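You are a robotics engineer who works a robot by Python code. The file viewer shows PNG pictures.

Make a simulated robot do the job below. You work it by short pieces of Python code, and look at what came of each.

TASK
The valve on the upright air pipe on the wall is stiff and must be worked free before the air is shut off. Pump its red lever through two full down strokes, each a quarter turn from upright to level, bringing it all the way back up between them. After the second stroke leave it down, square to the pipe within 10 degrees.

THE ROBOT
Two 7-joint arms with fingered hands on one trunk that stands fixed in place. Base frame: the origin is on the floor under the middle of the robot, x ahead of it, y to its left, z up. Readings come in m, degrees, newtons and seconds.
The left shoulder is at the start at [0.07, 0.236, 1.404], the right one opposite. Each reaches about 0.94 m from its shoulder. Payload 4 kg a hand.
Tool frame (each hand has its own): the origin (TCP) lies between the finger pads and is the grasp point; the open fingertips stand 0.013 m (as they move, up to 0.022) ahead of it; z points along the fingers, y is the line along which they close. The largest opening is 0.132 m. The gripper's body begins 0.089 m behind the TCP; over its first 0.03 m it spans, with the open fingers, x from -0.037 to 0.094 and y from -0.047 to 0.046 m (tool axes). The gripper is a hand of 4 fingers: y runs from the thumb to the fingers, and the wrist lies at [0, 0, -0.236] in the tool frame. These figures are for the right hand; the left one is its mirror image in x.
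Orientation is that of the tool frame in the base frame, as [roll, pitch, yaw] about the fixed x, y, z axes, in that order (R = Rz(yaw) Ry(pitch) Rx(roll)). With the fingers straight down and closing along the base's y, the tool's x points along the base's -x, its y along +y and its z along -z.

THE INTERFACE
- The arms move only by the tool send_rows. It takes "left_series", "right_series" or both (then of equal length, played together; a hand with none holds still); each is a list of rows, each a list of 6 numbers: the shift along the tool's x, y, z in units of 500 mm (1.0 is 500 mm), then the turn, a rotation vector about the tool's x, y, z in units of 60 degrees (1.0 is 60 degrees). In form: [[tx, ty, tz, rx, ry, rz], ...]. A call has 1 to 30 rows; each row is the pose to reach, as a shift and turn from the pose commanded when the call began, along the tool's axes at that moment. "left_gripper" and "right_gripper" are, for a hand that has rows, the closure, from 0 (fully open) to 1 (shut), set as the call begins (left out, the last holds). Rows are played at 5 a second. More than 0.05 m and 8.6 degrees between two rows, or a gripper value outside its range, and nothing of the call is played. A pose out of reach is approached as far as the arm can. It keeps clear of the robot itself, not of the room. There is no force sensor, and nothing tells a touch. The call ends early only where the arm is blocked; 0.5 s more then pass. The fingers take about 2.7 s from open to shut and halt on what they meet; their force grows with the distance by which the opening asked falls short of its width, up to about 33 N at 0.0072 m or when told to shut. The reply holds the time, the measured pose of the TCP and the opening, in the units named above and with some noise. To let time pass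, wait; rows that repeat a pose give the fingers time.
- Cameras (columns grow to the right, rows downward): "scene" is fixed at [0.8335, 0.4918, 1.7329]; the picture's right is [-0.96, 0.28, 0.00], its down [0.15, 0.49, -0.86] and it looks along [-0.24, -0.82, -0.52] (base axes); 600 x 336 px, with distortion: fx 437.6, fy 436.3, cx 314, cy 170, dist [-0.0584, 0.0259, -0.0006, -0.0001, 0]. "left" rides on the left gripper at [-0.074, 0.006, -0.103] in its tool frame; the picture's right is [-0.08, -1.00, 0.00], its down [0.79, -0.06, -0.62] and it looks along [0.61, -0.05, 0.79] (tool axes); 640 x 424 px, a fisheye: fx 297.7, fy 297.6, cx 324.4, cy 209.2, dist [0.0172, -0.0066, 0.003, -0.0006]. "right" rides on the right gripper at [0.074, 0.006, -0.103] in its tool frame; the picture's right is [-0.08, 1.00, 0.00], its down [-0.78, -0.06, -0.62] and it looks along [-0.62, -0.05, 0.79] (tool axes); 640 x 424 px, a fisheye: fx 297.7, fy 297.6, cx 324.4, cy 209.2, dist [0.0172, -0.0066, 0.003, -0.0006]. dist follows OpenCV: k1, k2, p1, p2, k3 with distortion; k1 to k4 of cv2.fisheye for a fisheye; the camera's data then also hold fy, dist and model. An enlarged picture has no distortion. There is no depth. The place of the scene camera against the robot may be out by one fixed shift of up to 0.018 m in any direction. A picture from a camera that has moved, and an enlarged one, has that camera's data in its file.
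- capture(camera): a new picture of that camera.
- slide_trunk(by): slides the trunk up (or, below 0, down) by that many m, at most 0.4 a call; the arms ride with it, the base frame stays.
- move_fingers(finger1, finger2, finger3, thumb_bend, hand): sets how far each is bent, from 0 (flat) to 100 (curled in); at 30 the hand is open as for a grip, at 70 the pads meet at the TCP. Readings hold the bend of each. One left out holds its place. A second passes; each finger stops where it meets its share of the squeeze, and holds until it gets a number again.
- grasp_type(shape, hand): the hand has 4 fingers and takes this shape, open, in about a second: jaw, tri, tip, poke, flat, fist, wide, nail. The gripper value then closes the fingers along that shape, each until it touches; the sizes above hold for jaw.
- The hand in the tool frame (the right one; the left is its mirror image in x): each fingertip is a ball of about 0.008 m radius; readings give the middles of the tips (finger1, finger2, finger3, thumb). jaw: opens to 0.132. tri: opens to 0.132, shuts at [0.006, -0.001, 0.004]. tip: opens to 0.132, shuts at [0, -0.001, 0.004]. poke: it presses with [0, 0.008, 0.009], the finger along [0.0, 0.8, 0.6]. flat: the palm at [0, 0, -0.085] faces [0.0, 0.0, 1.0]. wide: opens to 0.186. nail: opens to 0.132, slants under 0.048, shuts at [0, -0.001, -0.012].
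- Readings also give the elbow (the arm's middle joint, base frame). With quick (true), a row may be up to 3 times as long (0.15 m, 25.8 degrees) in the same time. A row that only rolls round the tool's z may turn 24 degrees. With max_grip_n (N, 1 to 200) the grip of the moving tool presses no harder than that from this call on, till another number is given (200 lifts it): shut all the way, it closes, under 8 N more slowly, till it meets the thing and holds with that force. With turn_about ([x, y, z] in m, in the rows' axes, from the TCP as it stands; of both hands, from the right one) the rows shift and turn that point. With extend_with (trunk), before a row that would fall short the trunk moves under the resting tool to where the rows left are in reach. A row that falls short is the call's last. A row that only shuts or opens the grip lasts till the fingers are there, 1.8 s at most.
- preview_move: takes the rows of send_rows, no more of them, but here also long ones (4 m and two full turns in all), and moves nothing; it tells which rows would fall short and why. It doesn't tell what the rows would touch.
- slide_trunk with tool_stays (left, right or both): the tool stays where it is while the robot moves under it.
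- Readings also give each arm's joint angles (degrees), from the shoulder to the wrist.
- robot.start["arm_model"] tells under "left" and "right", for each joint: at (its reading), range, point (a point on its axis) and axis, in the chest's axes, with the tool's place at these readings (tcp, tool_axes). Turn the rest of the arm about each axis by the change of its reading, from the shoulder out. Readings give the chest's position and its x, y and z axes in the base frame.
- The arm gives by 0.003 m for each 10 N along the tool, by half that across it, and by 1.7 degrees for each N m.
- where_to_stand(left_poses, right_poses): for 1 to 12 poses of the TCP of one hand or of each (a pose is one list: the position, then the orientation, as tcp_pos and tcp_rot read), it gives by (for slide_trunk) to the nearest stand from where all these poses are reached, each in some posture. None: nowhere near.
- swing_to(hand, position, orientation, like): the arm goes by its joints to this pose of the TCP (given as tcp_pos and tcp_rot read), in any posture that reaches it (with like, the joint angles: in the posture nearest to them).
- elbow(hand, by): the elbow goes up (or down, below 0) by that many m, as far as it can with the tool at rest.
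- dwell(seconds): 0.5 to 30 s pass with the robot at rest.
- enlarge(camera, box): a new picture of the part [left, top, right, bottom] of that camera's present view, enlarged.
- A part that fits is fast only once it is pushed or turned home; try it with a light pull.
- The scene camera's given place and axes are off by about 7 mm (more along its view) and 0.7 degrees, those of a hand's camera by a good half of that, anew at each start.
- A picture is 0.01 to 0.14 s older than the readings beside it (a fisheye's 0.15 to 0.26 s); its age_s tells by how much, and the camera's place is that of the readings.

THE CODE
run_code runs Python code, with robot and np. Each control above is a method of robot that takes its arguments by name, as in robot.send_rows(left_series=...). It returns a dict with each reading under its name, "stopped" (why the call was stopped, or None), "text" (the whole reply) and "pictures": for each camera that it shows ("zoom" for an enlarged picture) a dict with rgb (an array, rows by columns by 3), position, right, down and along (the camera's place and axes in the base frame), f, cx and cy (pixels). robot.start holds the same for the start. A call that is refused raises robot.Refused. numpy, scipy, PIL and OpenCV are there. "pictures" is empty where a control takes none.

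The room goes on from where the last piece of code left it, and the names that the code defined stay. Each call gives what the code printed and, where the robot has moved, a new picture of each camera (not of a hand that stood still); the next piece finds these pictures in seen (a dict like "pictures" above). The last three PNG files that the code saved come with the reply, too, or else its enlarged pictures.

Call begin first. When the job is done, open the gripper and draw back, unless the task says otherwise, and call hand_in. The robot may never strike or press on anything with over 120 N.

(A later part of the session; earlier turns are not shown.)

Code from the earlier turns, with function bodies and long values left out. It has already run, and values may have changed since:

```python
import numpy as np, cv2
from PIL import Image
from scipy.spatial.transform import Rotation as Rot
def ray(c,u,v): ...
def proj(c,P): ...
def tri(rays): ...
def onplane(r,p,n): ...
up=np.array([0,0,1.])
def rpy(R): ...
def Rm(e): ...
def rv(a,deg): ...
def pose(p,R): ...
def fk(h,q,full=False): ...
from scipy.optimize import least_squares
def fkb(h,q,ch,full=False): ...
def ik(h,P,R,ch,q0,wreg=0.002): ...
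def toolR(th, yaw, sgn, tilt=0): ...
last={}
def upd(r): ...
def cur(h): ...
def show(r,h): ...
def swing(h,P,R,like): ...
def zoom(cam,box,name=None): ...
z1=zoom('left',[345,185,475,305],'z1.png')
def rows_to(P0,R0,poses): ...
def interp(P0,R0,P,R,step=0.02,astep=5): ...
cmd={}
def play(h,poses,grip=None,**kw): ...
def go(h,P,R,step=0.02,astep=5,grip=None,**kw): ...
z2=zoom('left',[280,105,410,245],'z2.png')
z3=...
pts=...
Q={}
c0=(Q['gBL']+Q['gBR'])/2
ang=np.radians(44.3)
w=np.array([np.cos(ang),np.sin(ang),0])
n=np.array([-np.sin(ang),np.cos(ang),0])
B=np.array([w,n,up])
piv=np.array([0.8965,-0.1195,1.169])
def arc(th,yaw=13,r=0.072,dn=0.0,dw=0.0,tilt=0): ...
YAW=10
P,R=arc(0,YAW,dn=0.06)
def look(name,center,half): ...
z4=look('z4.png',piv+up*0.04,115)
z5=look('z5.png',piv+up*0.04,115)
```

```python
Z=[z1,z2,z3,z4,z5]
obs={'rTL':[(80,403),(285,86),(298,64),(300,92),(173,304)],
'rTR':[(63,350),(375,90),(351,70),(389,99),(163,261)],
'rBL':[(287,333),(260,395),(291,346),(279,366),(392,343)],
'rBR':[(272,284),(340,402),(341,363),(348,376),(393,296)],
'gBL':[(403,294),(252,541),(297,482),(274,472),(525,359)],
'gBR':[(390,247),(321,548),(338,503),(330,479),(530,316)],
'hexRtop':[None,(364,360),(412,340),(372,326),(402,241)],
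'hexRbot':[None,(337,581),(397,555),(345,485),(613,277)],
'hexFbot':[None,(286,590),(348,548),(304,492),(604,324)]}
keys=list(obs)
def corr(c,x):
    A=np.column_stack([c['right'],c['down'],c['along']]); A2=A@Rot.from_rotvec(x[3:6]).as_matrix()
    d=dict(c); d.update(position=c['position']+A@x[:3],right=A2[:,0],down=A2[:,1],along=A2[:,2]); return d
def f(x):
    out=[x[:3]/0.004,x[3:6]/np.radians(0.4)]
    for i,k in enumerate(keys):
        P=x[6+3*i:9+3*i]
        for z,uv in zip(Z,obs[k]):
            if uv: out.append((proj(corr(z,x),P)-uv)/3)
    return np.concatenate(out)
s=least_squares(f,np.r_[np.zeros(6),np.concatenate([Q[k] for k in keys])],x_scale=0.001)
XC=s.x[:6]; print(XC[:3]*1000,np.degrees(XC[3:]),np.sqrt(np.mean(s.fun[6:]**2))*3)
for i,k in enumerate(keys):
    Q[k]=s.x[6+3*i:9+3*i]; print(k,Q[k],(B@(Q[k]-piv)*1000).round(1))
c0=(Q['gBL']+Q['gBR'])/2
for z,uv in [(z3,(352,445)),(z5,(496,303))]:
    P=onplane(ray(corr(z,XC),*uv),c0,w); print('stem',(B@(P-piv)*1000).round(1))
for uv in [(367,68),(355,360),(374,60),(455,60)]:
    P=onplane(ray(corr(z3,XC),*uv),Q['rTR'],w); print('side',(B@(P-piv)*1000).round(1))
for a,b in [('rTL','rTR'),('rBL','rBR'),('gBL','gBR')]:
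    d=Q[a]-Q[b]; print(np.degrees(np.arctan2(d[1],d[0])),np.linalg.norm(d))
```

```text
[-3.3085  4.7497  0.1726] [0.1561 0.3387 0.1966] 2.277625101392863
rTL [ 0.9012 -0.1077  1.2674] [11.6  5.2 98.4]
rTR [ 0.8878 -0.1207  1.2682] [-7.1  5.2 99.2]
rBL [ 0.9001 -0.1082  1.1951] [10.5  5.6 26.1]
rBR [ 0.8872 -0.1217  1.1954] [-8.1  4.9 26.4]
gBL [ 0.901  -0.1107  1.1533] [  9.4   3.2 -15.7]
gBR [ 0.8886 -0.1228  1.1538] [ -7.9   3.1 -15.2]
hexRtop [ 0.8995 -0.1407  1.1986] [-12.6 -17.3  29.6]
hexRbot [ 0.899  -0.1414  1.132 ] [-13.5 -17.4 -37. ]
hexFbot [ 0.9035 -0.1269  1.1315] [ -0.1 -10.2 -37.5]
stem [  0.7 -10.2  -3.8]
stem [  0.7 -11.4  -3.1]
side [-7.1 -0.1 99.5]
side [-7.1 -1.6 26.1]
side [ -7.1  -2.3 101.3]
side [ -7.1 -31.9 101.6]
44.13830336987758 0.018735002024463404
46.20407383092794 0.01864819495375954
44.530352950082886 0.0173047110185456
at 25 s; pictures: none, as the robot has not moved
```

```python
old=piv.copy()
piv=old+w*0.0012+n*0.002+up*(-0.0036); print(piv)
r=play('left',[arc(t,YAW,dn=0.06) for t in np.arange(85,-1,-5)])
for g in [0.6,0.75,0.85]:
    r=play('left',[cmd['left']]*8,grip=g); print(g,r['left_opening'],r['left_fingertips'])
```

```text
[ 0.896  -0.1172  1.1654]
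t 28.6 err mm (w,n,z) [ 1.1 -0.2 -0.8] rot [-0.   0.4  0.2] open 0.1318 bend [30.0, 30.0, 30.0, 30.0] q [68.3, 13.8, -54.2, 69.8, -11.4, -16.7, 148.7] elbow [0.3965, 0.2903, 1.1527]
t 32.0 err mm (w,n,z) [ 0.9  0.2 -0.9] rot [0.  0.1 0.2] open 0.0534 bend [54.0, 54.0, 54.0, 54.0] q [68.3, 13.8, -54.3, 69.9, -11.4, -16.8, 148.6] elbow [0.3975, 0.2915, 1.1521]
0.6 0.0534 [[-0.0227, 0.0352, 0.0047], [0.0001, 0.0345, 0.0048], [0.0238, 0.0349, 0.0055], [0.0002, -0.0359, 0.0023]]
t 34.6 err mm (w,n,z) [ 0.9  0.2 -0.9] rot [0.  0.2 0.1] open 0.0331 bend [60.0, 60.0, 60.0, 60.0] q [68.2, 13.8, -54.3, 69.9, -11.4, -16.8, 148.6] elbow [0.3975, 0.2915, 1.1521]
0.75 0.0331 [[-0.0221, 0.0239, 0.0047], [0.0003, 0.024, 0.0057], [0.0235, 0.0249, 0.0049], [0.0002, -0.0264, 0.0029]]
t 37.0 err mm (w,n,z) [ 0.9  0.2 -0.9] rot [0.  0.2 0.2] open 0.0195 bend [64.0, 64.0, 64.0, 64.0] q [68.2, 13.8, -54.3, 69.9, -11.4, -16.8, 148.6] elbow [0.3975, 0.2915, 1.1521]
0.85 0.0195 [[-0.0228, 0.0172, 0.0049], [0.0, 0.0169, 0.0046], [0.0233, 0.0172, 0.0047], [-0.0002, -0.0189, 0.0034]]
at 37 s; pictures: scene, left
```

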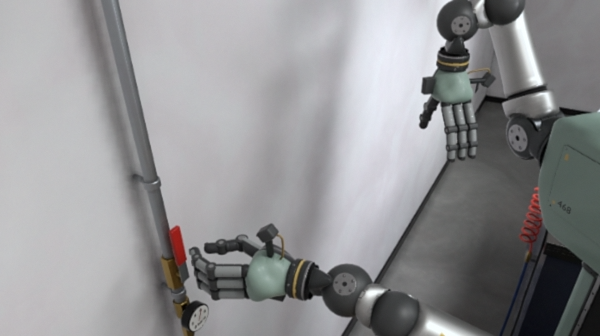

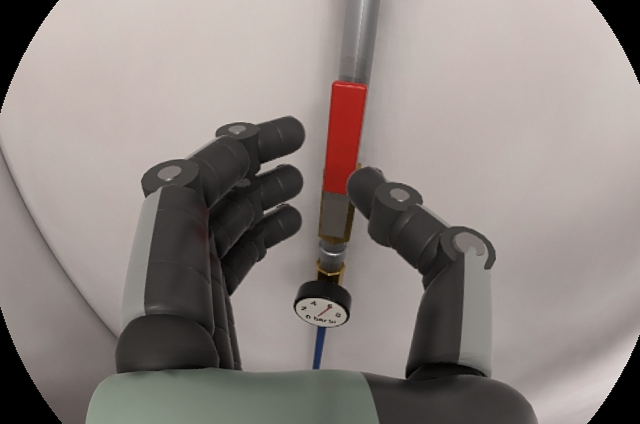

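```python
P0,R0=cmd['left']
for yaw in [3,5,7]:
    Pa,Ra=arc(0,yaw,dn=0.003)
    ps=interp(P0,R0,Pa,Ra)+[arc(t,yaw,dn=0.003) for t in list(np.arange(-4,96,5))]
    print(yaw,robot.preview_move(left_series=rows_to(P0,R0,ps))['text'])
    q=np.array(last['left_joint angles']); c=np.array(last['chest position'])
    for th in [0,45,92]:
        P,R=arc(th,yaw,dn=0.003); q,e,er=ik('left',P,R,c,q); print('   ',th,q.round(0),round(e,4))
```

```text
3 every row is in reach
left fingertips at the last pose, as now bent (base frame): [[0.83, -0.184, 1.181], [0.847, -0.168, 1.181], [0.863, -0.152, 1.182], [0.848, -0.169, 1.145]]
    0 [ 71.  -4. -30.  41. -25.  -5. 123.] 0.0
    45 [ 70.   4. -57.  54.  -9.  -3. 101.] 0.0
    92 [ 70.   5. -71.  53.   1.   2.  62.] 0.0
5 every row is in reach
left fingertips at the last pose, as now bent (base frame): [[0.83, -0.184, 1.181], [0.846, -0.168, 1.182], [0.863, -0.152, 1.182], [0.848, -0.169, 1.146]]
    0 [ 70.  -4. -31.  44. -23.  -7. 123.] 0.0
    45 [ 70.   3. -58.  55.  -6.  -4. 101.] 0.0
    92 [ 69.   4. -71.  52.   4.   4.  62.] 0.0
7 every row is in reach
left fingertips at the last pose, as now bent (base frame): [[0.829, -0.183, 1.181], [0.846, -0.167, 1.182], [0.862, -0.151, 1.182], [0.849, -0.169, 1.146]]
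    0 [ 68.  -4. -32.  46. -20. -10. 124.] 0.0
    45 [ 69.   3. -59.  55.  -3.  -5. 100.] 0.0
    92 [ 69.   4. -71.  51.   6.   5.  61.] 0.0
at 37 s; pictures: scene
```

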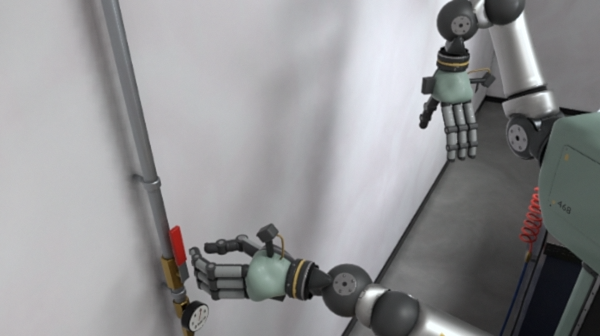

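```python
YAW=4; DN=0.0035
P,R=arc(0,YAW,dn=0.05); r=go('left',P,R,grip=0.6); r=play('left',[cmd['left']]*4)
P,R=arc(0,YAW,dn=DN); r=go('left',P,R,step=0.006)
r=upd(robot.dwell(seconds=0.5))
def tips(h='left'):
    p,R=cur(h); return np.array([p+R@np.array(t) for t in last[h+'_fingertips']])
print(((tips()-piv)@B.T*1000).round(1))
z6=look('z6.png',piv+up*0.06,130)
zs2=zoom('scene',[140,205,240,305],'zs2.png')
zc=corr(z6,XC)
im=z6['rgb'].copy()
for k in ['rTL','rTR','rBL','rBR','gBL','gBR']:
    cv2.circle(im,tuple(int(v) for v in proj(zc,Q[k])),3,(0,255,0),1)
for t in tips():
    cv2.circle(im,tuple(int(v) for v in proj(zc,t)),int(zc['f']*0.008/((t-zc['position'])@zc['along'])),(0,255,255),1)
Image.fromarray(im).save('z6.png')
```

```text
t 37.9 err mm (w,n,z) [ 1.3  0.1 -0.2] rot [0.2 0.2 0.2] open 0.0498 bend [55.0, 55.0, 55.0, 55.0] q [70.5, 12.6, -53.5, 63.4, -16.1, -7.5, 148.7] elbow [0.3978, 0.2892, 1.1677]
t 38.8 err mm (w,n,z) [ 1.3  0.1 -0.5] rot [0.1 0.1 0.3] open 0.0519 bend [54.0, 54.0, 54.0, 54.0] q [70.5, 12.6, -53.5, 63.3, -16.1, -7.5, 148.6] elbow [0.3978, 0.2892, 1.1677]
t 40.9 err mm (w,n,z) [ 2.6 -0.9 -0.3] rot [0.1 0.2 0.1] open 0.0519 bend [54.0, 54.0, 54.0, 54.0] q [75.4, 3.3, -54.2, 45.9, -15.0, -1.0, 145.5] elbow [0.4129, 0.2292, 1.1932]
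[[ 37.1   0.3  94.5]
 [ 36.2   0.6  71.2]
 [ 37.3   0.8  48.3]
 [-31.8  -3.9  71.8]]
at 41 s; pictures: scene, left, zs2.png, z6.png
```

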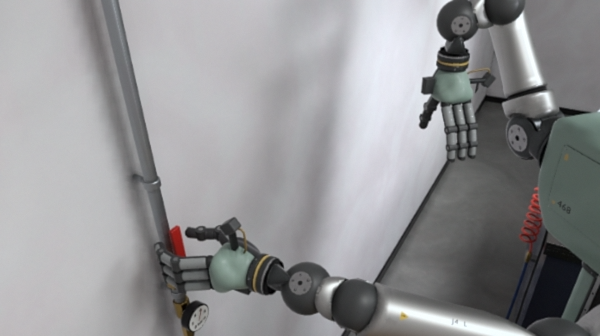

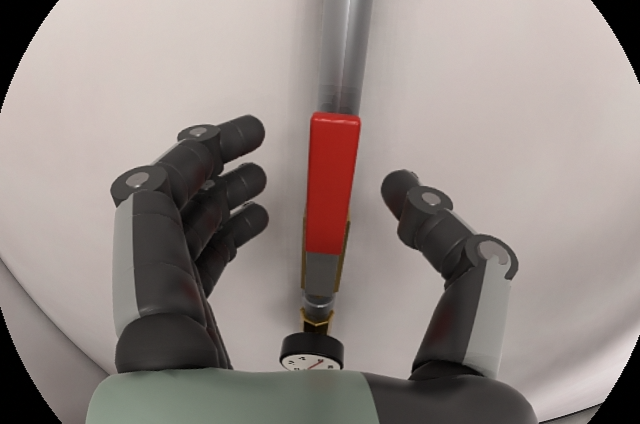

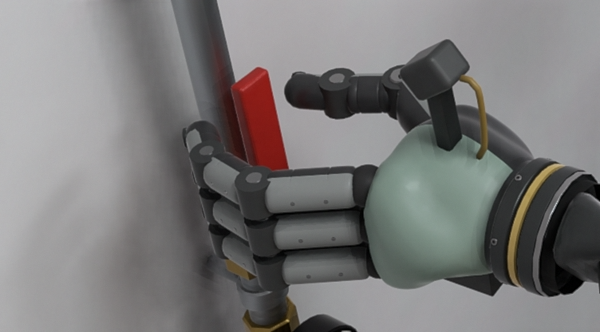

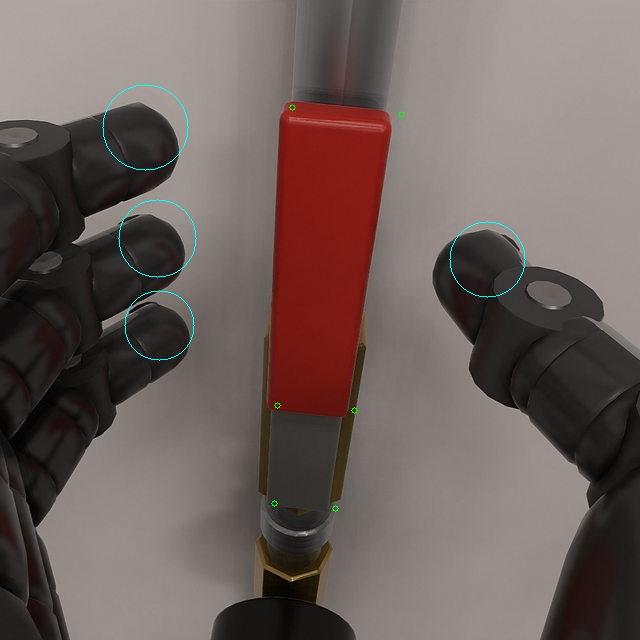

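```python
Z=[z1,z2,z3,z4,z5,z6]
o6={'rTL':(280,120),'rTR':(390,125),'rBL':(268,412),'rBR':(346,417),'gBL':(268,509),'gBR':(328,512)}
for k in keys: obs[k]=obs[k][:5]+[o6.get(k)]
T6=tips(); tuv=[(138,141),(147,252),(154,336),(474,273)]
def f(x):
    out=[x[:3]/0.004,x[3:6]/np.radians(0.4)]
    dz=x[6+3*len(keys):].reshape(-1,6)
    zz=[corr(z,x[:6]+d) for z,d in zip(Z,dz)]
    out.append((dz[:,:3]/0.0006).ravel()); out.append((dz[:,3:]/np.radians(0.12)).ravel())
    for i,k in enumerate(keys):
        P=x[6+3*i:9+3*i]
        for z,uv in zip(zz,obs[k]):
            if uv: out.append((proj(z,P)-uv)/2.5)
    for t,uv in zip(T6,tuv): out.append((proj(zz[5],t)-uv)/4)
    return np.concatenate(out)
s=least_squares(f,np.r_[XC,np.concatenate([Q[k] for k in keys]),np.zeros(36)],x_scale=0.001)
XC=s.x[:6]; print(XC[:3]*1000,np.degrees(XC[3:]),np.sqrt(np.mean(s.fun**2)),s.fun[-8:]*4)
for i,k in enumerate(keys):
    Q[k]=s.x[6+3*i:9+3*i]; print(k,Q[k],(B@(Q[k]-piv)*1000).round(1))
```

```text
[-0.4803  2.0167 -1.0526] [-0.3144 -0.2025 -0.077 ] 0.5459862719216648 [-2.4398  1.2229  2.4394 -1.3331 -2.0868 -0.7536  2.1839 -1.0595]
rTL [ 0.9013 -0.1078  1.2682] [ 10.5   3.  102.8]
rTR [ 0.8881 -0.1211  1.269 ] [ -8.3   2.7 103.6]
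rBL [ 0.9006 -0.1085  1.1953] [ 9.4  3.  29.9]
rBR [ 0.8877 -0.1222  1.1956] [-9.4  2.2 30.2]
gBL [ 0.9011 -0.111   1.1532] [  8.    0.9 -12.2]
gBR [ 0.8891 -0.1234  1.1536] [ -9.2   0.3 -11.8]
hexRtop [ 0.9002 -0.1412  1.1987] [-13.7 -20.1  33.3]
hexRbot [ 0.8996 -0.142   1.1313] [-14.7 -20.3 -34.1]
hexFbot [ 0.9041 -0.1274  1.1308] [ -1.3 -12.9 -34.6]
at 41 s; pictures: none, as the robot has not moved
```

```python
def meas(h='left',N=5):
    ps=[];Rs=[]
    for _ in range(N):
        upd(robot.dwell(seconds=0.5)); p,R=cur(h); ps.append(p);Rs.append(R)
    return np.mean(ps,0),Rot.from_matrix(np.array(Rs)).mean().as_matrix()
cmd['left']=meas(N=4)
DN=0.003
P,R=arc(0,YAW,dn=DN,dw=0.0005); r=play('left',[(P,R)]*2)
r=play('left',[(P,R)]*10,grip=1.0)
print(((tips()-piv)@B.T*1000).round(1))
z7=look('z7.png',piv+up*0.06,130)
zs2=zoom('scene',[140,205,240,305],'zs2.png')
```

```text
t 44.2 err mm (w,n,z) [ 1.4 -0.1 -0.3] rot [-0.3 -0.1 -0.2] open 0.0519 bend [54.0, 54.0, 54.0, 54.0] q [75.3, 3.3, -54.2, 45.8, -14.8, -0.3, 145.2] elbow [0.4129, 0.2292, 1.1932]
t 48.2 err mm (w,n,z) [-2.2 -1.7 -0.2] rot [-0.2 -0.1 -0.3] open 0.0178 bend [65.0, 65.0, 65.0, 65.0] q [75.4, 3.2, -54.2, 45.7, -14.8, -0.3, 145.2] elbow [0.4112, 0.2272, 1.1929]
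[[ 14.2  -2.5  94.3]
 [ 14.9  -2.7  71.7]
 [ 14.7  -1.5  47.8]
 [-17.8  -2.   72.2]]
at 48 s; pictures: scene, left, z7.png, zs2.png
```

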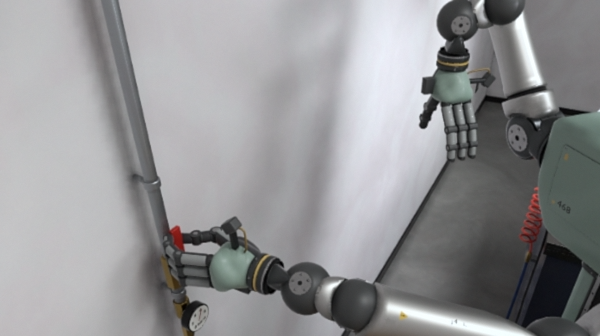

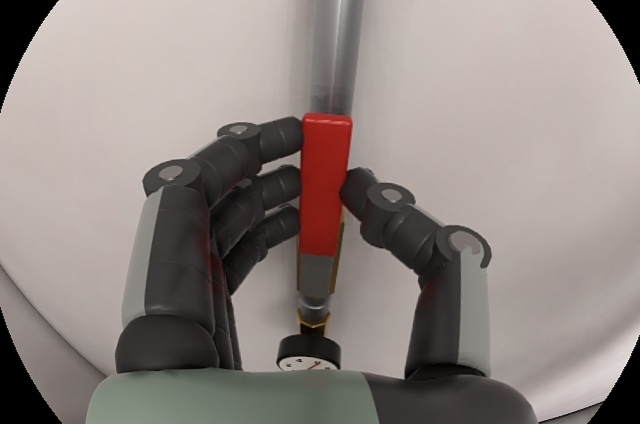

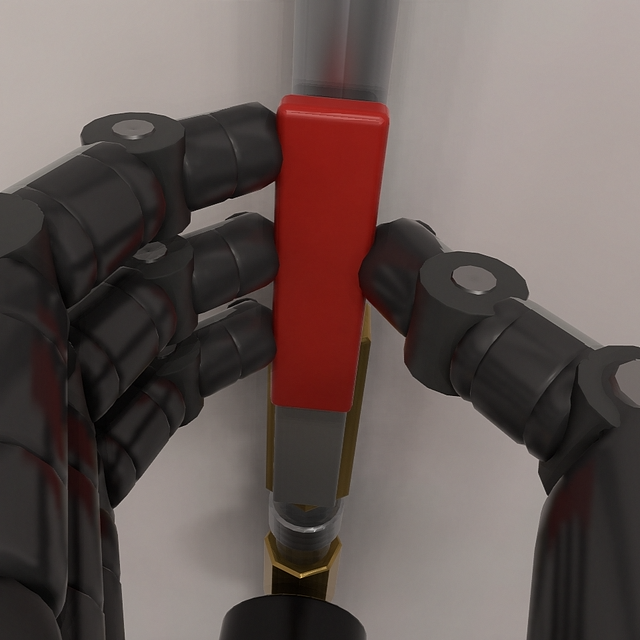

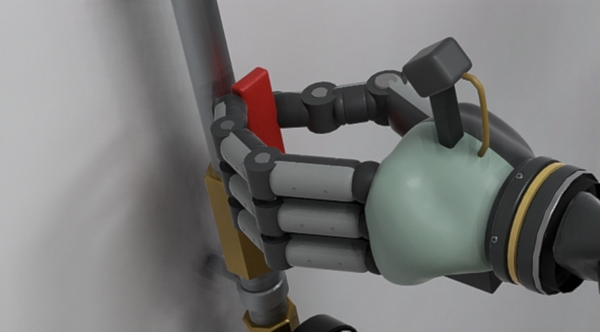

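```python
def state():
    T=(tips()-piv)@B.T
    m=(T[:3].mean(0)+T[3])/2
    print('  tips',(T*1000).round(1).tolist(),'mid angle',round(np.degrees(np.arctan2(-m[0],m[2])),1),'r',round(np.hypot(m[0],m[2]),4))
def A(t): return arc(t,YAW,dn=DN)
r=play('left',[A(t) for t in [1,2,3,4,5,5]]); state()
z7=look('z7.png',piv+up*0.06,130)
```

```text
t 49.5 err mm (w,n,z) [ 3.4 -0.8  0.8] rot [0.1 0.6 0.1] open 0.0178 bend [64.0, 65.0, 66.0, 66.0] q [75.4, 3.7, -55.7, 47.3, -13.9, -1.3, 142.4] elbow [0.4137, 0.2332, 1.1926]
  tips [[13.3, -1.7, 96.8], [13.7, -1.8, 73.7], [13.6, -1.3, 51.0], [-18.9, -1.3, 71.7]] mid angle 2.1 r 0.0728
at 50 s; pictures: scene, left, z7.png
```

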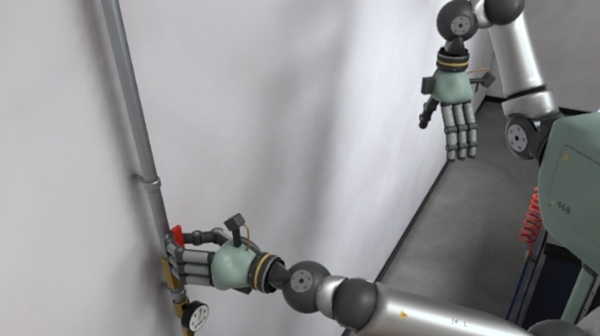

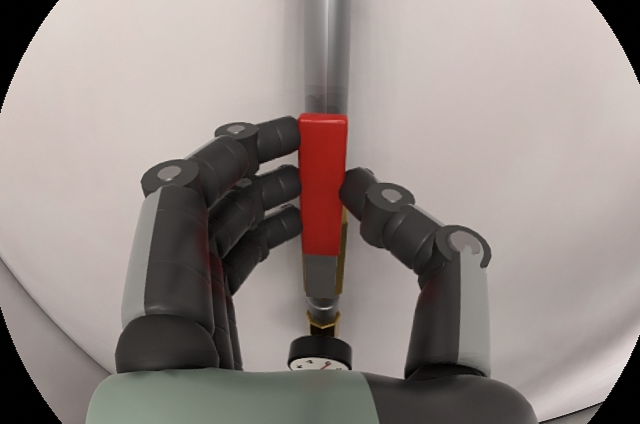

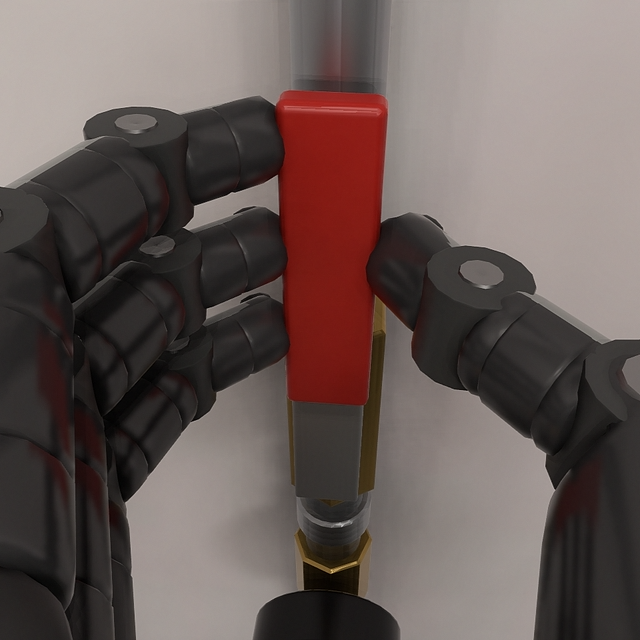

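```python
def lag():
    p,R=cur('left'); return np.linalg.norm(p-cmd['left'][0])
for t in [6.5,8,9.5,11,13]:
    r=play('left',[A(t)]*3); state()
    if r['stopped'] or lag()>0.006: break
TH=t
z7=look('z7.png',piv+up*0.06,130)
```

```text
t 50.2 err mm (w,n,z) [ 2.1 -1.2  0.1] rot [-0.2  0.5  0.2] open 0.0178 bend [65.0, 65.0, 66.0, 66.0] q [75.1, 4.0, -56.2, 48.3, -13.0, -1.7, 141.2] elbow [0.411, 0.2361, 1.1943]
  tips [[8.4, -1.6, 97.0], [10.5, -2.1, 73.2], [12.9, -0.9, 51.2], [-22.0, -1.7, 70.3]] mid angle 4.5 r 0.0723
t 50.9 err mm (w,n,z) [ 2.6 -1.2 -0.1] rot [-0.3  0.6 -0. ] open 0.0178 bend [65.0, 65.0, 66.0, 66.0] q [75.1, 4.1, -56.7, 48.4, -12.6, -1.4, 140.1] elbow [0.411, 0.2361, 1.1943]
  tips [[6.4, -1.6, 96.9], [9.1, -2.1, 73.3], [12.1, -0.9, 51.3], [-23.3, -1.6, 69.6]] mid angle 5.6 r 0.072
t 51.7 err mm (w,n,z) [ 2.  -1.7 -0.5] rot [-0.1  0.3  0.1] open 0.0177 bend [65.0, 65.0, 66.0, 66.0] q [76.2, 5.0, -60.4, 49.3, -10.9, -1.5, 141.8] elbow [0.4123, 0.2366, 1.1942]
  tips [[3.1, -2.2, 96.6], [6.6, -2.6, 73.1], [10.2, -1.4, 51.2], [-25.7, -2.2, 68.3]] mid angle 7.7 r 0.0716
t 52.3 err mm (w,n,z) [ 3.1 -1.1  0.7] rot [-0.2  0.3  0.4] open 0.0177 bend [65.0, 65.0, 66.0, 66.0] q [76.1, 5.1, -60.9, 49.9, -10.2, -1.9, 140.7] elbow [0.4126, 0.2391, 1.1915]
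  tips [[1.7, -1.4, 97.9], [5.7, -1.9, 74.4], [9.9, -0.6, 52.6], [-26.4, -1.6, 68.8]] mid angle 8.2 r 0.0726
t 53.0 err mm (w,n,z) [ 3.4 -0.5  0. ] rot [-0.3  0.3  0.1] open 0.0177 bend [64.0, 65.0, 66.0, 66.0] q [76.2, 5.2, -61.6, 50.0, -9.8, -1.5, 139.4] elbow [0.4112, 0.2427, 1.1953]
  tips [[-1.4, -0.9, 97.1], [3.5, -1.5, 73.8], [7.5, -0.9, 50.8], [-28.5, -1.0, 67.1]] mid angle 10.2 r 0.0716
at 53 s; pictures: scene, left, z7.png
```

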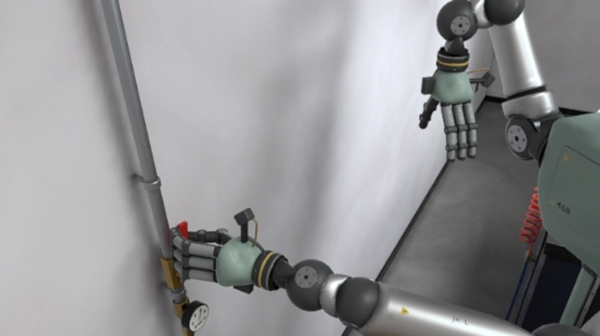

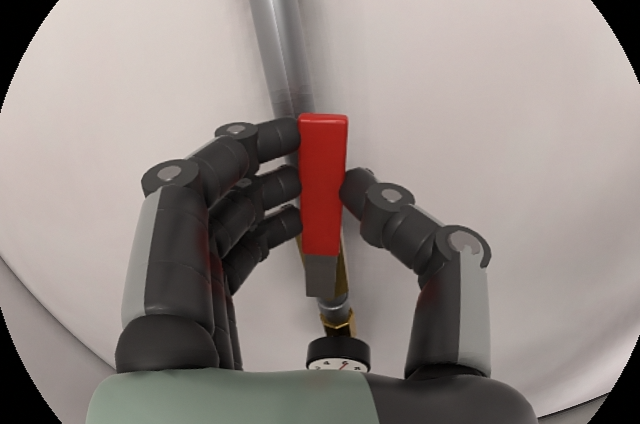

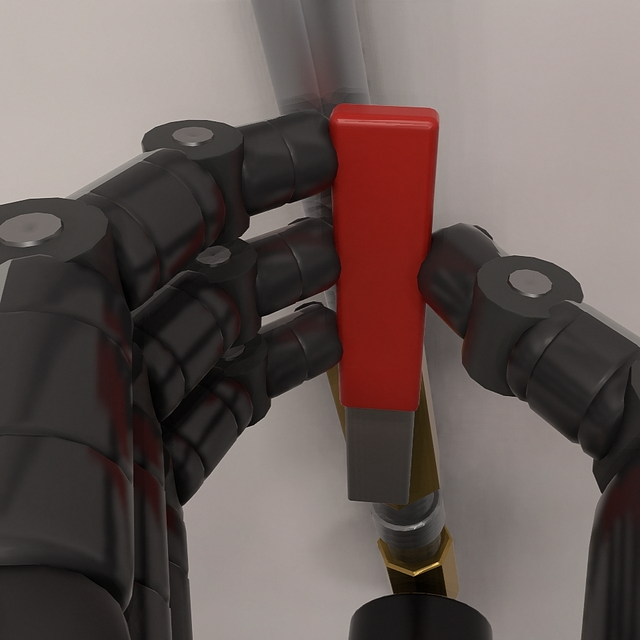

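```python
def turn(to,step=2.5,chunk=20,maxlag=0.007):
    global TH
    while abs(to-TH)>1e-6:
        nx=TH+np.clip(to-TH,-chunk,chunk)
        N=int(np.ceil(abs(nx-TH)/step))
        r=play('left',[A(t) for t in np.linspace(TH,nx,N+1)[1:]]+[A(nx)]); TH=nx; print('  cmd',TH); state()
        if r['stopped'] or lag()>maxlag or r['left_opening']<0.012: print('HALT'); return False
    return True
turn(85)
z7=look('z7.png',piv+up*0.0-w*0.04,150)
zs2=zoom('scene',[140,205,260,325],'zs2.png')
```

```text
t 55.0 err mm (w,n,z) [ 2.1 -1.1  1.6] rot [-0.1  0.3 -0.1] open 0.0173 bend [65.0, 65.0, 66.0, 66.0] q [76.5, 6.9, -69.2, 54.7, -3.8, -3.4, 125.0] elbow [0.4113, 0.2467, 1.1914]
  cmd 33
  tips [[-35.6, -1.6, 91.1], [-23.1, -2.1, 70.9], [-11.4, -1.5, 50.7], [-50.0, -1.8, 53.5]] mid angle 30.6 r 0.0722
t 57.3 err mm (w,n,z) [ 1.  -1.9  1.6] rot [-0.1  0.4 -0. ] open 0.0173 bend [65.0, 65.0, 66.0, 66.0] q [78.0, 7.6, -78.9, 56.1, 3.5, -3.3, 111.9] elbow [0.4111, 0.2496, 1.198]
  cmd 53
  tips [[-65.0, -2.4, 72.8], [-47.2, -1.6, 57.4], [-28.5, -2.3, 43.0], [-65.7, -2.6, 32.5]] mid angle 51.3 r 0.0721
t 59.2 err mm (w,n,z) [ 1.2 -0.6  3.1] rot [-0.2  0.6  0.2] open 0.0177 bend [65.0, 65.0, 66.0, 66.0] q [78.9, 7.5, -86.6, 56.1, 9.3, -2.7, 97.0] elbow [0.4102, 0.2487, 1.1967]
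  cmd 73
  tips [[-85.1, -1.1, 47.6], [-63.1, -0.3, 39.1], [-40.7, -0.9, 31.9], [-72.1, -1.4, 9.4]] mid angle 70.1 r 0.0718
t 60.7 err mm (w,n,z) [ 0.2 -0.1  3. ] rot [-0.3  0.5 -0.4] open 0.0174 bend [65.0, 65.0, 66.0, 66.0] q [79.2, 6.9, -91.2, 54.3, 13.0, -0.7, 88.2] elbow [0.4135, 0.2469, 1.2]
  cmd 85
  tips [[-93.5, -0.3, 28.5], [-70.3, 0.3, 24.8], [-46.8, -0.5, 22.5], [-72.9, -0.8, -6.1]] mid angle 82.4 r 0.0722
at 61 s; pictures: scene, left, z7.png, zs2.png
```

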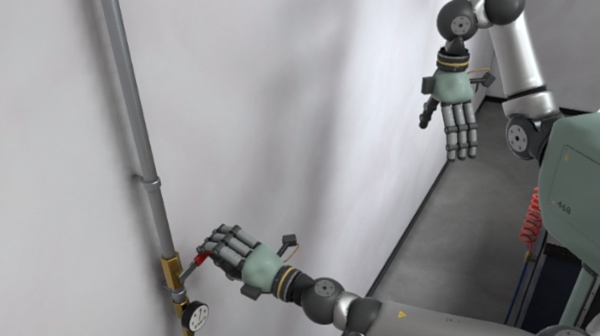

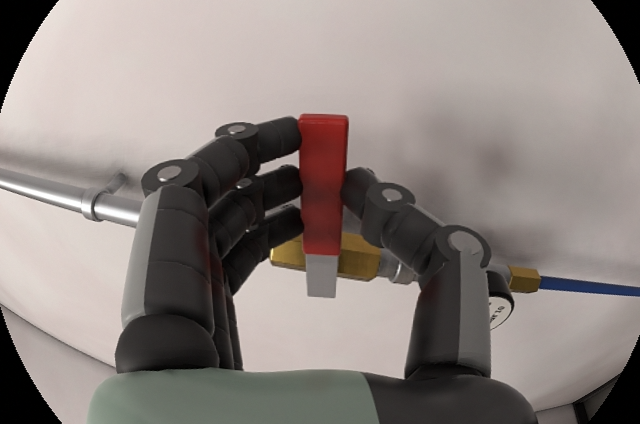

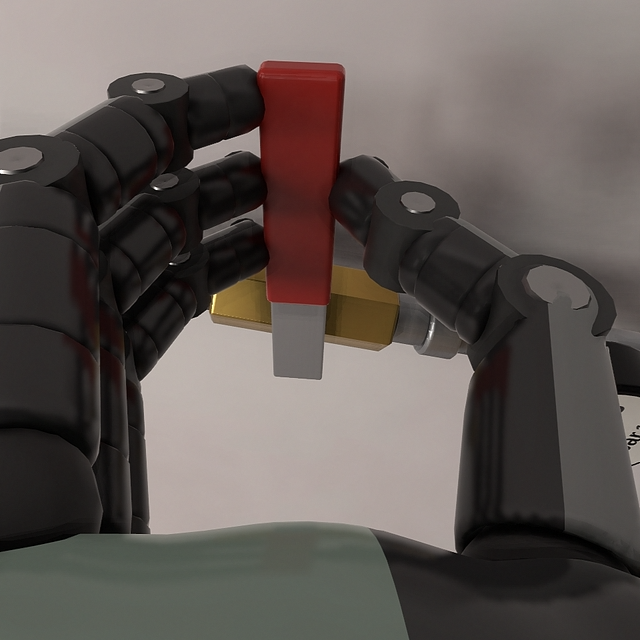

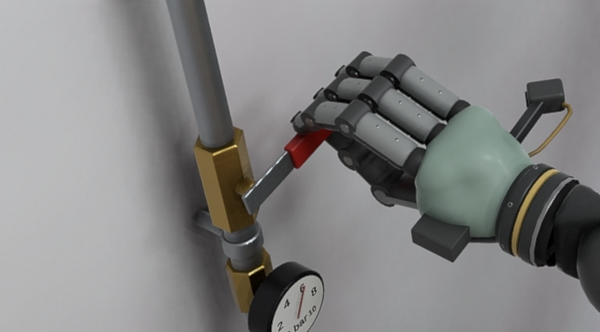

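```python
def lever_angle(name=None):
    c=robot.capture(camera='left')['pictures']['left']
    Pc=piv+rv(-n,np.clip(TH,0,90))@(up*0.055); u=proj(c,Pc); hh=105
    z=corr(zoom('left',[max(0,u[0]-hh),max(0,u[1]-hh),min(640,u[0]+hh),min(424,u[1]+hh)],name),XC)
    # rectify onto the lever's front plane, 0.25 mm per px
    xs=np.arange(-0.12,0.05,0.00025); ys=np.arange(0.12,-0.05,-0.00025)
    X,Y=np.meshgrid(xs,ys); Pw=piv+n*0.003+X[...,None]*w+Y[...,None]*up
    qq=Pw-z['position']; d=qq@z['along']
    mx=(z['cx']+z['f']*(qq@z['right'])/d).astype('f4'); my=(z['cy']+z['f']*(qq@z['down'])/d).astype('f4')
    im=cv2.remap(z['rgb'],mx,my,cv2.INTER_LINEAR).astype(float)
    m=((im[...,0]>1.9*im[...,1])&(im[...,0]>1.9*im[...,2])&(im[...,0]>55)).astype('u1')
    m=cv2.morphologyEx(m,cv2.MORPH_OPEN,np.ones((7,7)))
    nl,lab,stt,_=cv2.connectedComponentsWithStats(m); m=lab==1+np.argmax(stt[1:,4])
    p=np.c_[X[m],Y[m]]; cen=p.mean(0); ev=np.linalg.eigh(np.cov(p.T))[1][:,1]; ev*=np.sign(ev@cen)
    a1=np.degrees(np.arctan2(-cen[0],cen[1])); a2=np.degrees(np.arctan2(-ev[0],ev[1]))
    print('  lever angle: by centroid %.1f, by axis %.1f, r %.4f'%(a1,a2,np.hypot(*cen)))
    return im[:,::-1].astype('u1')
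lever_angle()
for t in [90,93,95,96.5]:
    ok=turn(t,step=1.5,maxlag=0.0055); robot.dwell(seconds=0.5); im=lever_angle()
    if not ok: break
Image.fromarray(im).save('rect.png')
zs2=zoom('scene',[140,205,260,325],'zs2.png')
```

```text
lever angle: by centroid 81.5, by axis 80.9, r 0.0695
t 61.8 err mm (w,n,z) [ 0.6 -1.   3.4] rot [-0.3  0.3 -0.1] open 0.0173 bend [65.0, 65.0, 66.0, 66.0] q [79.4, 6.7, -93.2, 53.8, 14.4, -0.7, 84.2] elbow [0.4125, 0.247, 1.1972]
  cmd 90
  tips [[-95.0, -1.4, 20.5], [-71.5, -0.7, 18.9], [-47.9, -1.3, 18.8], [-71.3, -1.8, -12.1]] mid angle 87.1 r 0.0715
  lever angle: by centroid 87.3, by axis 86.2, r 0.0676
t 63.0 err mm (w,n,z) [ 0.6 -0.3  1.8] rot [-0.2  0.2 -0. ] open 0.0173 bend [65.0, 65.0, 66.0, 66.0] q [81.0, 6.4, -97.4, 53.3, 16.5, -1.3, 84.9] elbow [0.4167, 0.2449, 1.2038]
  cmd 93
  tips [[-95.8, -0.8, 13.8], [-72.2, -0.0, 13.5], [-48.6, -0.6, 14.6], [-70.3, -1.1, -17.4]] mid angle 91.4 r 0.0713
  lever angle: by centroid 89.2, by axis 89.2, r 0.0696
t 64.2 err mm (w,n,z) [-0.4 -0.5  5.3] rot [-0.4  0.7 -0.1] open 0.0174 bend [64.0, 65.0, 66.0, 66.0] q [81.0, 6.1, -97.9, 52.4, 17.0, -0.4, 83.8] elbow [0.4149, 0.2428, 1.2037]
  cmd 95
  tips [[-96.3, -0.8, 14.9], [-73.5, -0.1, 14.5], [-49.9, -0.8, 16.2], [-70.8, -1.3, -16.4]] mid angle 90.5 r 0.072
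  lever angle: by centroid 89.9, by axis 89.7, r 0.0687
t 65.2 err mm (w,n,z) [-0.4 -0.5  7. ] rot [-0.5  0.8  0. ] open 0.0177 bend [64.0, 65.0, 67.0, 66.0] q [81.1, 5.9, -98.4, 52.0, 17.4, -0.3, 82.8] elbow [0.4142, 0.2411, 1.2033]
  cmd 96.5
  tips [[-96.5, -0.9, 14.2], [-73.7, -0.1, 14.3], [-51.0, -0.6, 14.9], [-70.2, -1.3, -16.6]] mid angle 90.8 r 0.072
HALT
  lever angle: by centroid 89.1, by axis 89.6, r 0.0669
at 66 s; pictures: scene, left, rect.png, zs2.png
```

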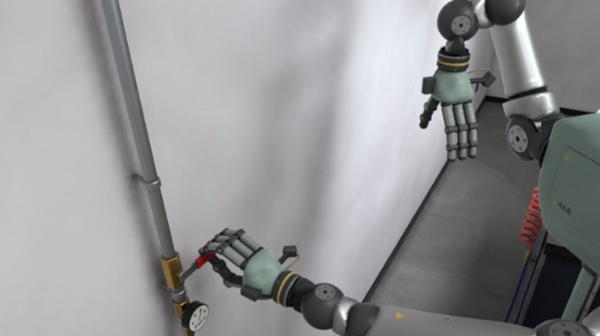

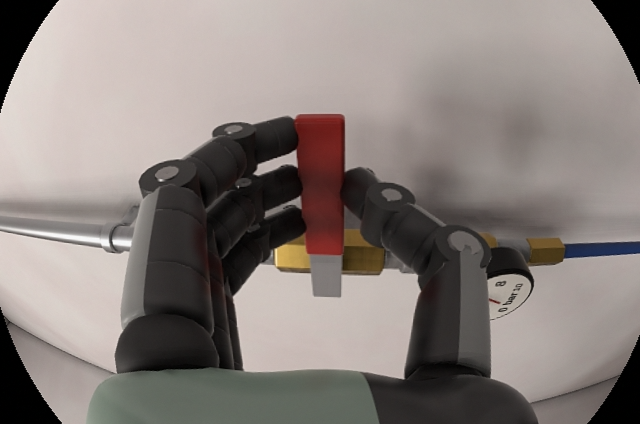

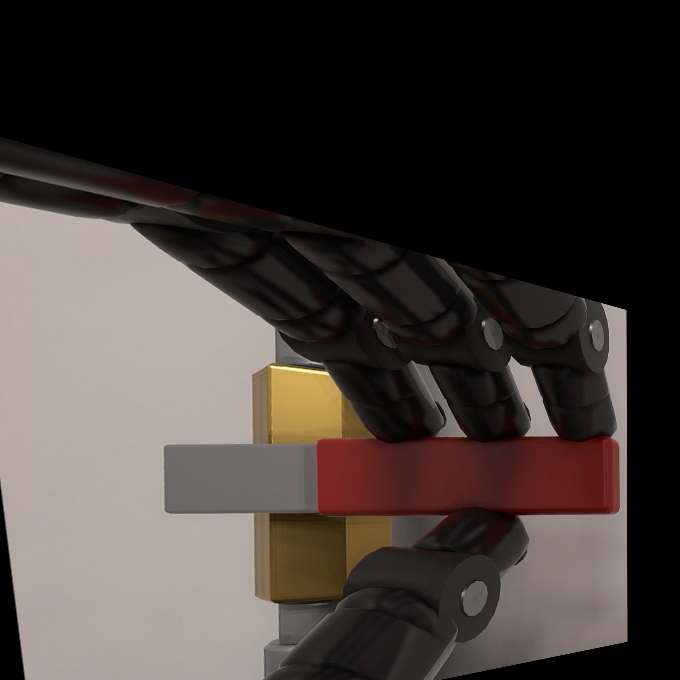

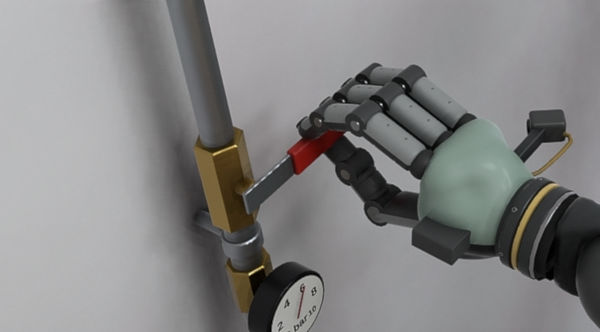

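```python
ok=turn(78,maxlag=0.007); lever_angle()
if ok: ok=turn(8,chunk=18)
robot.dwell(seconds=0.5); im=lever_angle(); Image.fromarray(im).save('rect.png')
```

```text
t 67.8 err mm (w,n,z) [-0.3 -0.4 -1.6] rot [0.3 0.1 0. ] open 0.0173 bend [67.0, 66.0, 66.0, 66.0] q [79.5, 7.4, -89.7, 55.9, 11.0, -2.6, 93.8] elbow [0.4112, 0.2482, 1.1977]
  cmd 78.0
  tips [[-90.0, 0.0, 32.5], [-67.7, 0.2, 28.2], [-44.8, -0.6, 23.3], [-74.0, -1.9, -2.8]] mid angle 79.9 r 0.0719
  lever angle: by centroid 78.9, by axis 78.6, r 0.0669
t 69.8 err mm (w,n,z) [-0.8 -0.9 -1.1] rot [ 0.2 -0.1 -0.3] open 0.0169 bend [67.0, 66.0, 66.0, 66.0] q [77.9, 7.8, -80.9, 57.0, 4.8, -3.1, 105.4] elbow [0.4128, 0.2502, 1.191]
  cmd 60.0
  tips [[-76.1, -1.0, 58.8], [-55.8, -0.4, 48.0], [-35.5, -1.2, 36.4], [-71.3, -2.4, 20.5]] mid angle 61.8 r 0.0721
t 72.5 err mm (w,n,z) [-1.7 -1.  -0.2] rot [ 0.1 -0.  -0.2] open 0.0167 bend [67.0, 66.0, 66.0, 66.0] q [76.4, 7.4, -72.9, 56.2, -0.8, -3.4, 117.9] elbow [0.4095, 0.2508, 1.192]
  cmd 42.0
  tips [[-54.7, -1.1, 80.0], [-38.7, -0.4, 63.5], [-23.0, -1.2, 46.1], [-61.7, -2.1, 42.8]] mid angle 43.5 r 0.073
t 74.4 err mm (w,n,z) [-1.8 -2.  -0.2] rot [ 0.2 -0.3 -0.4] open 0.0166 bend [66.0, 66.0, 66.0, 66.0] q [75.3, 6.1, -64.1, 53.5, -7.5, -3.0, 129.5] elbow [0.4102, 0.2461, 1.1886]
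  cmd 24.0
  tips [[-26.7, -2.7, 92.4], [-17.4, -1.4, 71.9], [-6.2, -1.3, 51.1], [-45.6, -3.1, 59.2]] mid angle 25.5 r 0.0725
t 76.2 err mm (w,n,z) [-2.3 -1.2 -0.4] rot [ 0.2 -0.4 -0.4] open 0.0166 bend [67.0, 66.0, 66.0, 66.0] q [75.5, 4.8, -58.7, 49.7, -12.1, -1.9, 141.2] elbow [0.415, 0.2404, 1.1917]
  cmd 8.0
  tips [[-0.7, -1.9, 95.4], [2.6, -0.6, 73.2], [7.6, -0.5, 50.2], [-28.0, -2.3, 68.7]] mid angle 9.9 r 0.0719
  lever angle: by centroid 9.8, by axis 9.9, r 0.0689
at 77 s; pictures: scene, left, rect.png
```

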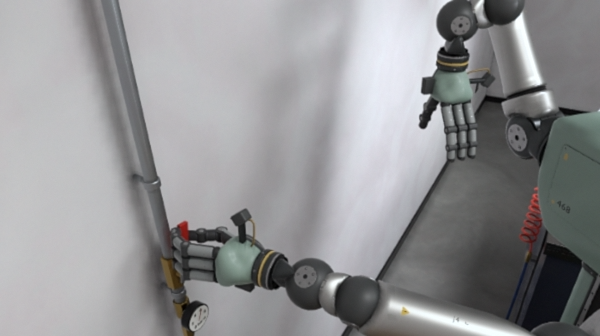

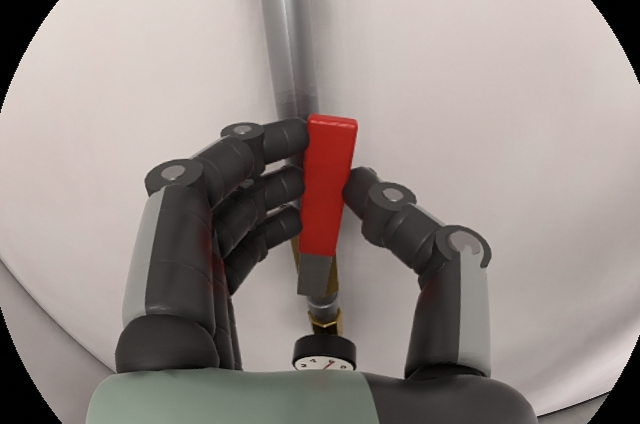

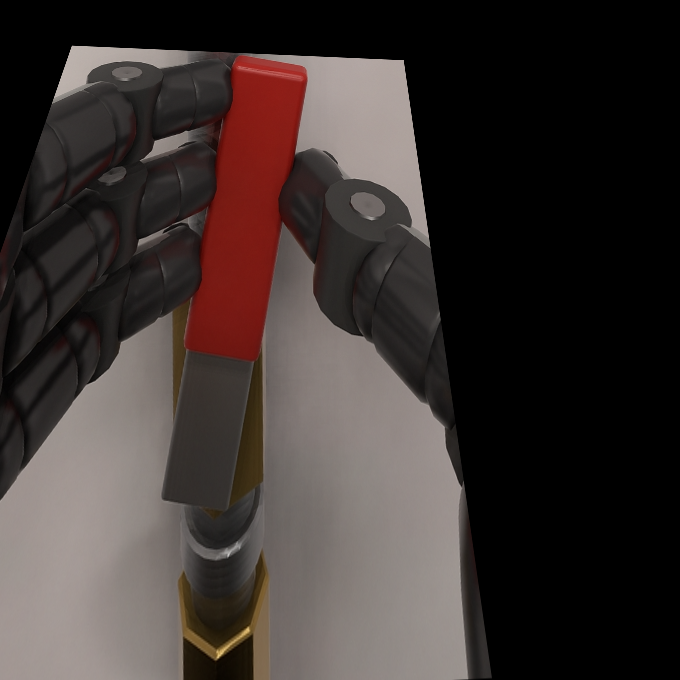

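```python
for t in [1,-1.5,-3,-4]:
    ok=turn(t,step=1.5,maxlag=0.0048); robot.dwell(seconds=0.5); im=lever_angle()
    if not ok: break
Image.fromarray(im).save('rect.png')
zs2=zoom('scene',[140,205,260,325],'zs2.png')
```

```text
t 78.2 err mm (w,n,z) [-3.1 -1.5  1.4] rot [-0.1  0.  -0.5] open 0.0166 bend [67.0, 66.0, 66.0, 66.0] q [75.4, 3.6, -55.2, 46.7, -14.4, -0.6, 145.3] elbow [0.4141, 0.2317, 1.1956]
  cmd 1.0
  tips [[10.3, -2.1, 96.3], [10.7, -1.0, 73.8], [12.7, -0.9, 50.3], [-20.2, -2.6, 73.2]] mid angle 3.5 r 0.0735
  lever angle: by centroid 2.5, by axis 2.7, r 0.0673
t 79.3 err mm (w,n,z) [-2.9 -0.5  0.5] rot [-0.1 -0.4 -0.4] open 0.0167 bend [66.0, 66.0, 66.0, 66.0] q [75.2, 3.5, -54.2, 46.5, -15.0, -0.8, 146.5] elbow [0.4096, 0.2278, 1.1939]
  cmd -1.5
  tips [[14.5, -1.1, 94.8], [14.1, 0.1, 72.3], [15.3, 0.1, 48.8], [-16.8, -1.6, 72.9]] mid angle 0.9 r 0.0725
  lever angle: by centroid 0.2, by axis 0.6, r 0.0699
t 80.5 err mm (w,n,z) [-3.6 -1.4  0.5] rot [ 0.2 -0.5 -0.3] open 0.0165 bend [67.0, 66.0, 65.0, 66.0] q [75.5, 3.2, -53.5, 45.6, -15.9, -0.5, 147.4] elbow [0.4132, 0.2292, 1.197]
  cmd -3.0
  tips [[15.6, -1.2, 95.2], [15.2, -0.9, 71.8], [15.8, -0.7, 48.3], [-15.7, -2.6, 73.2]] mid angle 0.0 r 0.0725
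  lever angle: by centroid -0.4, by axis -0.4, r 0.0689
t 81.5 err mm (w,n,z) [-4.7 -1.4  0.6] rot [-0.  -0.4 -0.3] open 0.0165 bend [67.0, 66.0, 65.0, 65.0] q [75.2, 3.0, -52.9, 45.5, -15.9, -0.7, 147.9] elbow [0.4145, 0.2285, 1.1953]
  cmd -4.0
  tips [[16.2, -1.1, 94.9], [15.4, -0.9, 71.6], [15.5, -0.8, 48.0], [-15.5, -2.6, 73.5]] mid angle -0.1 r 0.0725
HALT
  lever angle: by centroid -1.1, by axis -0.4, r 0.0697
at 82 s; pictures: scene, left, rect.png, zs2.png
```

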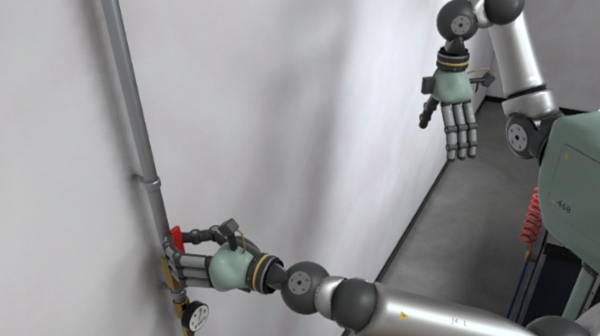

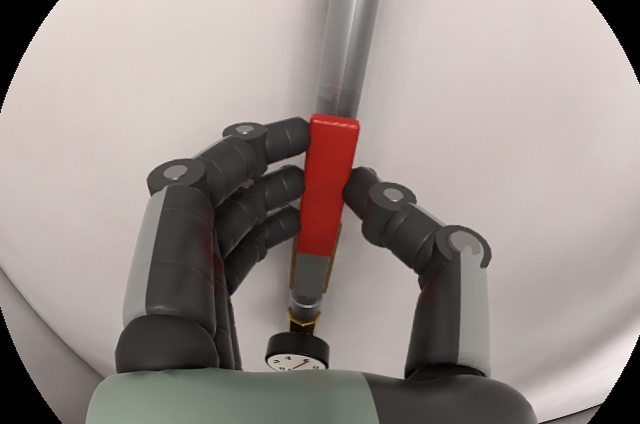

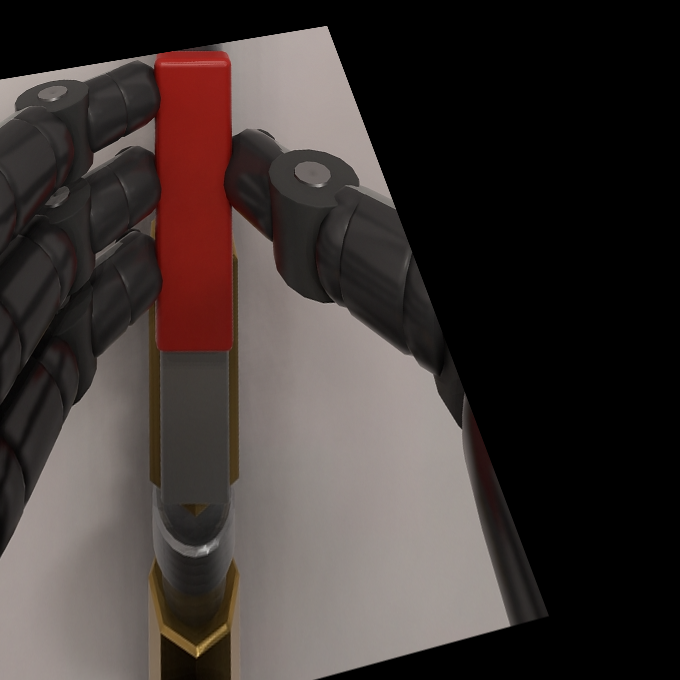

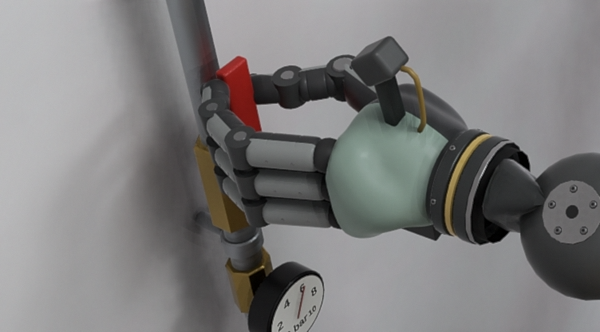

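```python
ok=turn(88,chunk=19)
lever_angle()
if ok:
    for t in [91.5,93.5,94.5]:
        ok=turn(t,step=1.5,maxlag=0.005); robot.dwell(seconds=0.5); im=lever_angle()
        if not ok: break
Image.fromarray(im).save('rect.png')
```

```text
t 84.1 err mm (w,n,z) [4.3 0.1 2. ] rot [-0.2  0.8  0.5] open 0.0171 bend [65.0, 66.0, 66.0, 66.0] q [75.0, 5.0, -59.5, 51.0, -10.3, -2.8, 135.7] elbow [0.4118, 0.2391, 1.1913]
  cmd 15.0
  tips [[-3.0, -0.6, 97.8], [1.5, -0.8, 75.5], [5.8, 0.4, 52.8], [-28.6, -1.0, 68.1]] mid angle 10.7 r 0.073
t 86.2 err mm (w,n,z) [ 3.6 -0.4  2. ] rot [-0.3  0.9  0.2] open 0.0171 bend [64.0, 65.0, 66.0, 66.0] q [76.2, 6.9, -69.3, 54.8, -3.3, -3.4, 124.4] elbow [0.4122, 0.2469, 1.195]
  cmd 34.0
  tips [[-34.5, -1.2, 90.2], [-23.0, -1.4, 70.6], [-11.5, -0.2, 50.5], [-49.1, -1.5, 53.9]] mid angle 30.1 r 0.0719
t 88.0 err mm (w,n,z) [ 3.4 -2.3  5.9] rot [-0.4  1.   0.4] open 0.017 bend [64.0, 66.0, 67.0, 66.0] q [76.9, 7.5, -76.6, 56.5, 2.6, -3.6, 110.4] elbow [0.4122, 0.2543, 1.1921]
  cmd 53.0
  tips [[-61.9, -2.9, 77.7], [-44.0, -3.2, 62.1], [-27.1, -2.0, 46.4], [-63.2, -3.5, 37.8]] mid angle 47.1 r 0.0734
HALT
  lever angle: by centroid 47.4, by axis 47.4, r 0.0683
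at 88 s; pictures: scene, left, rect.png
```

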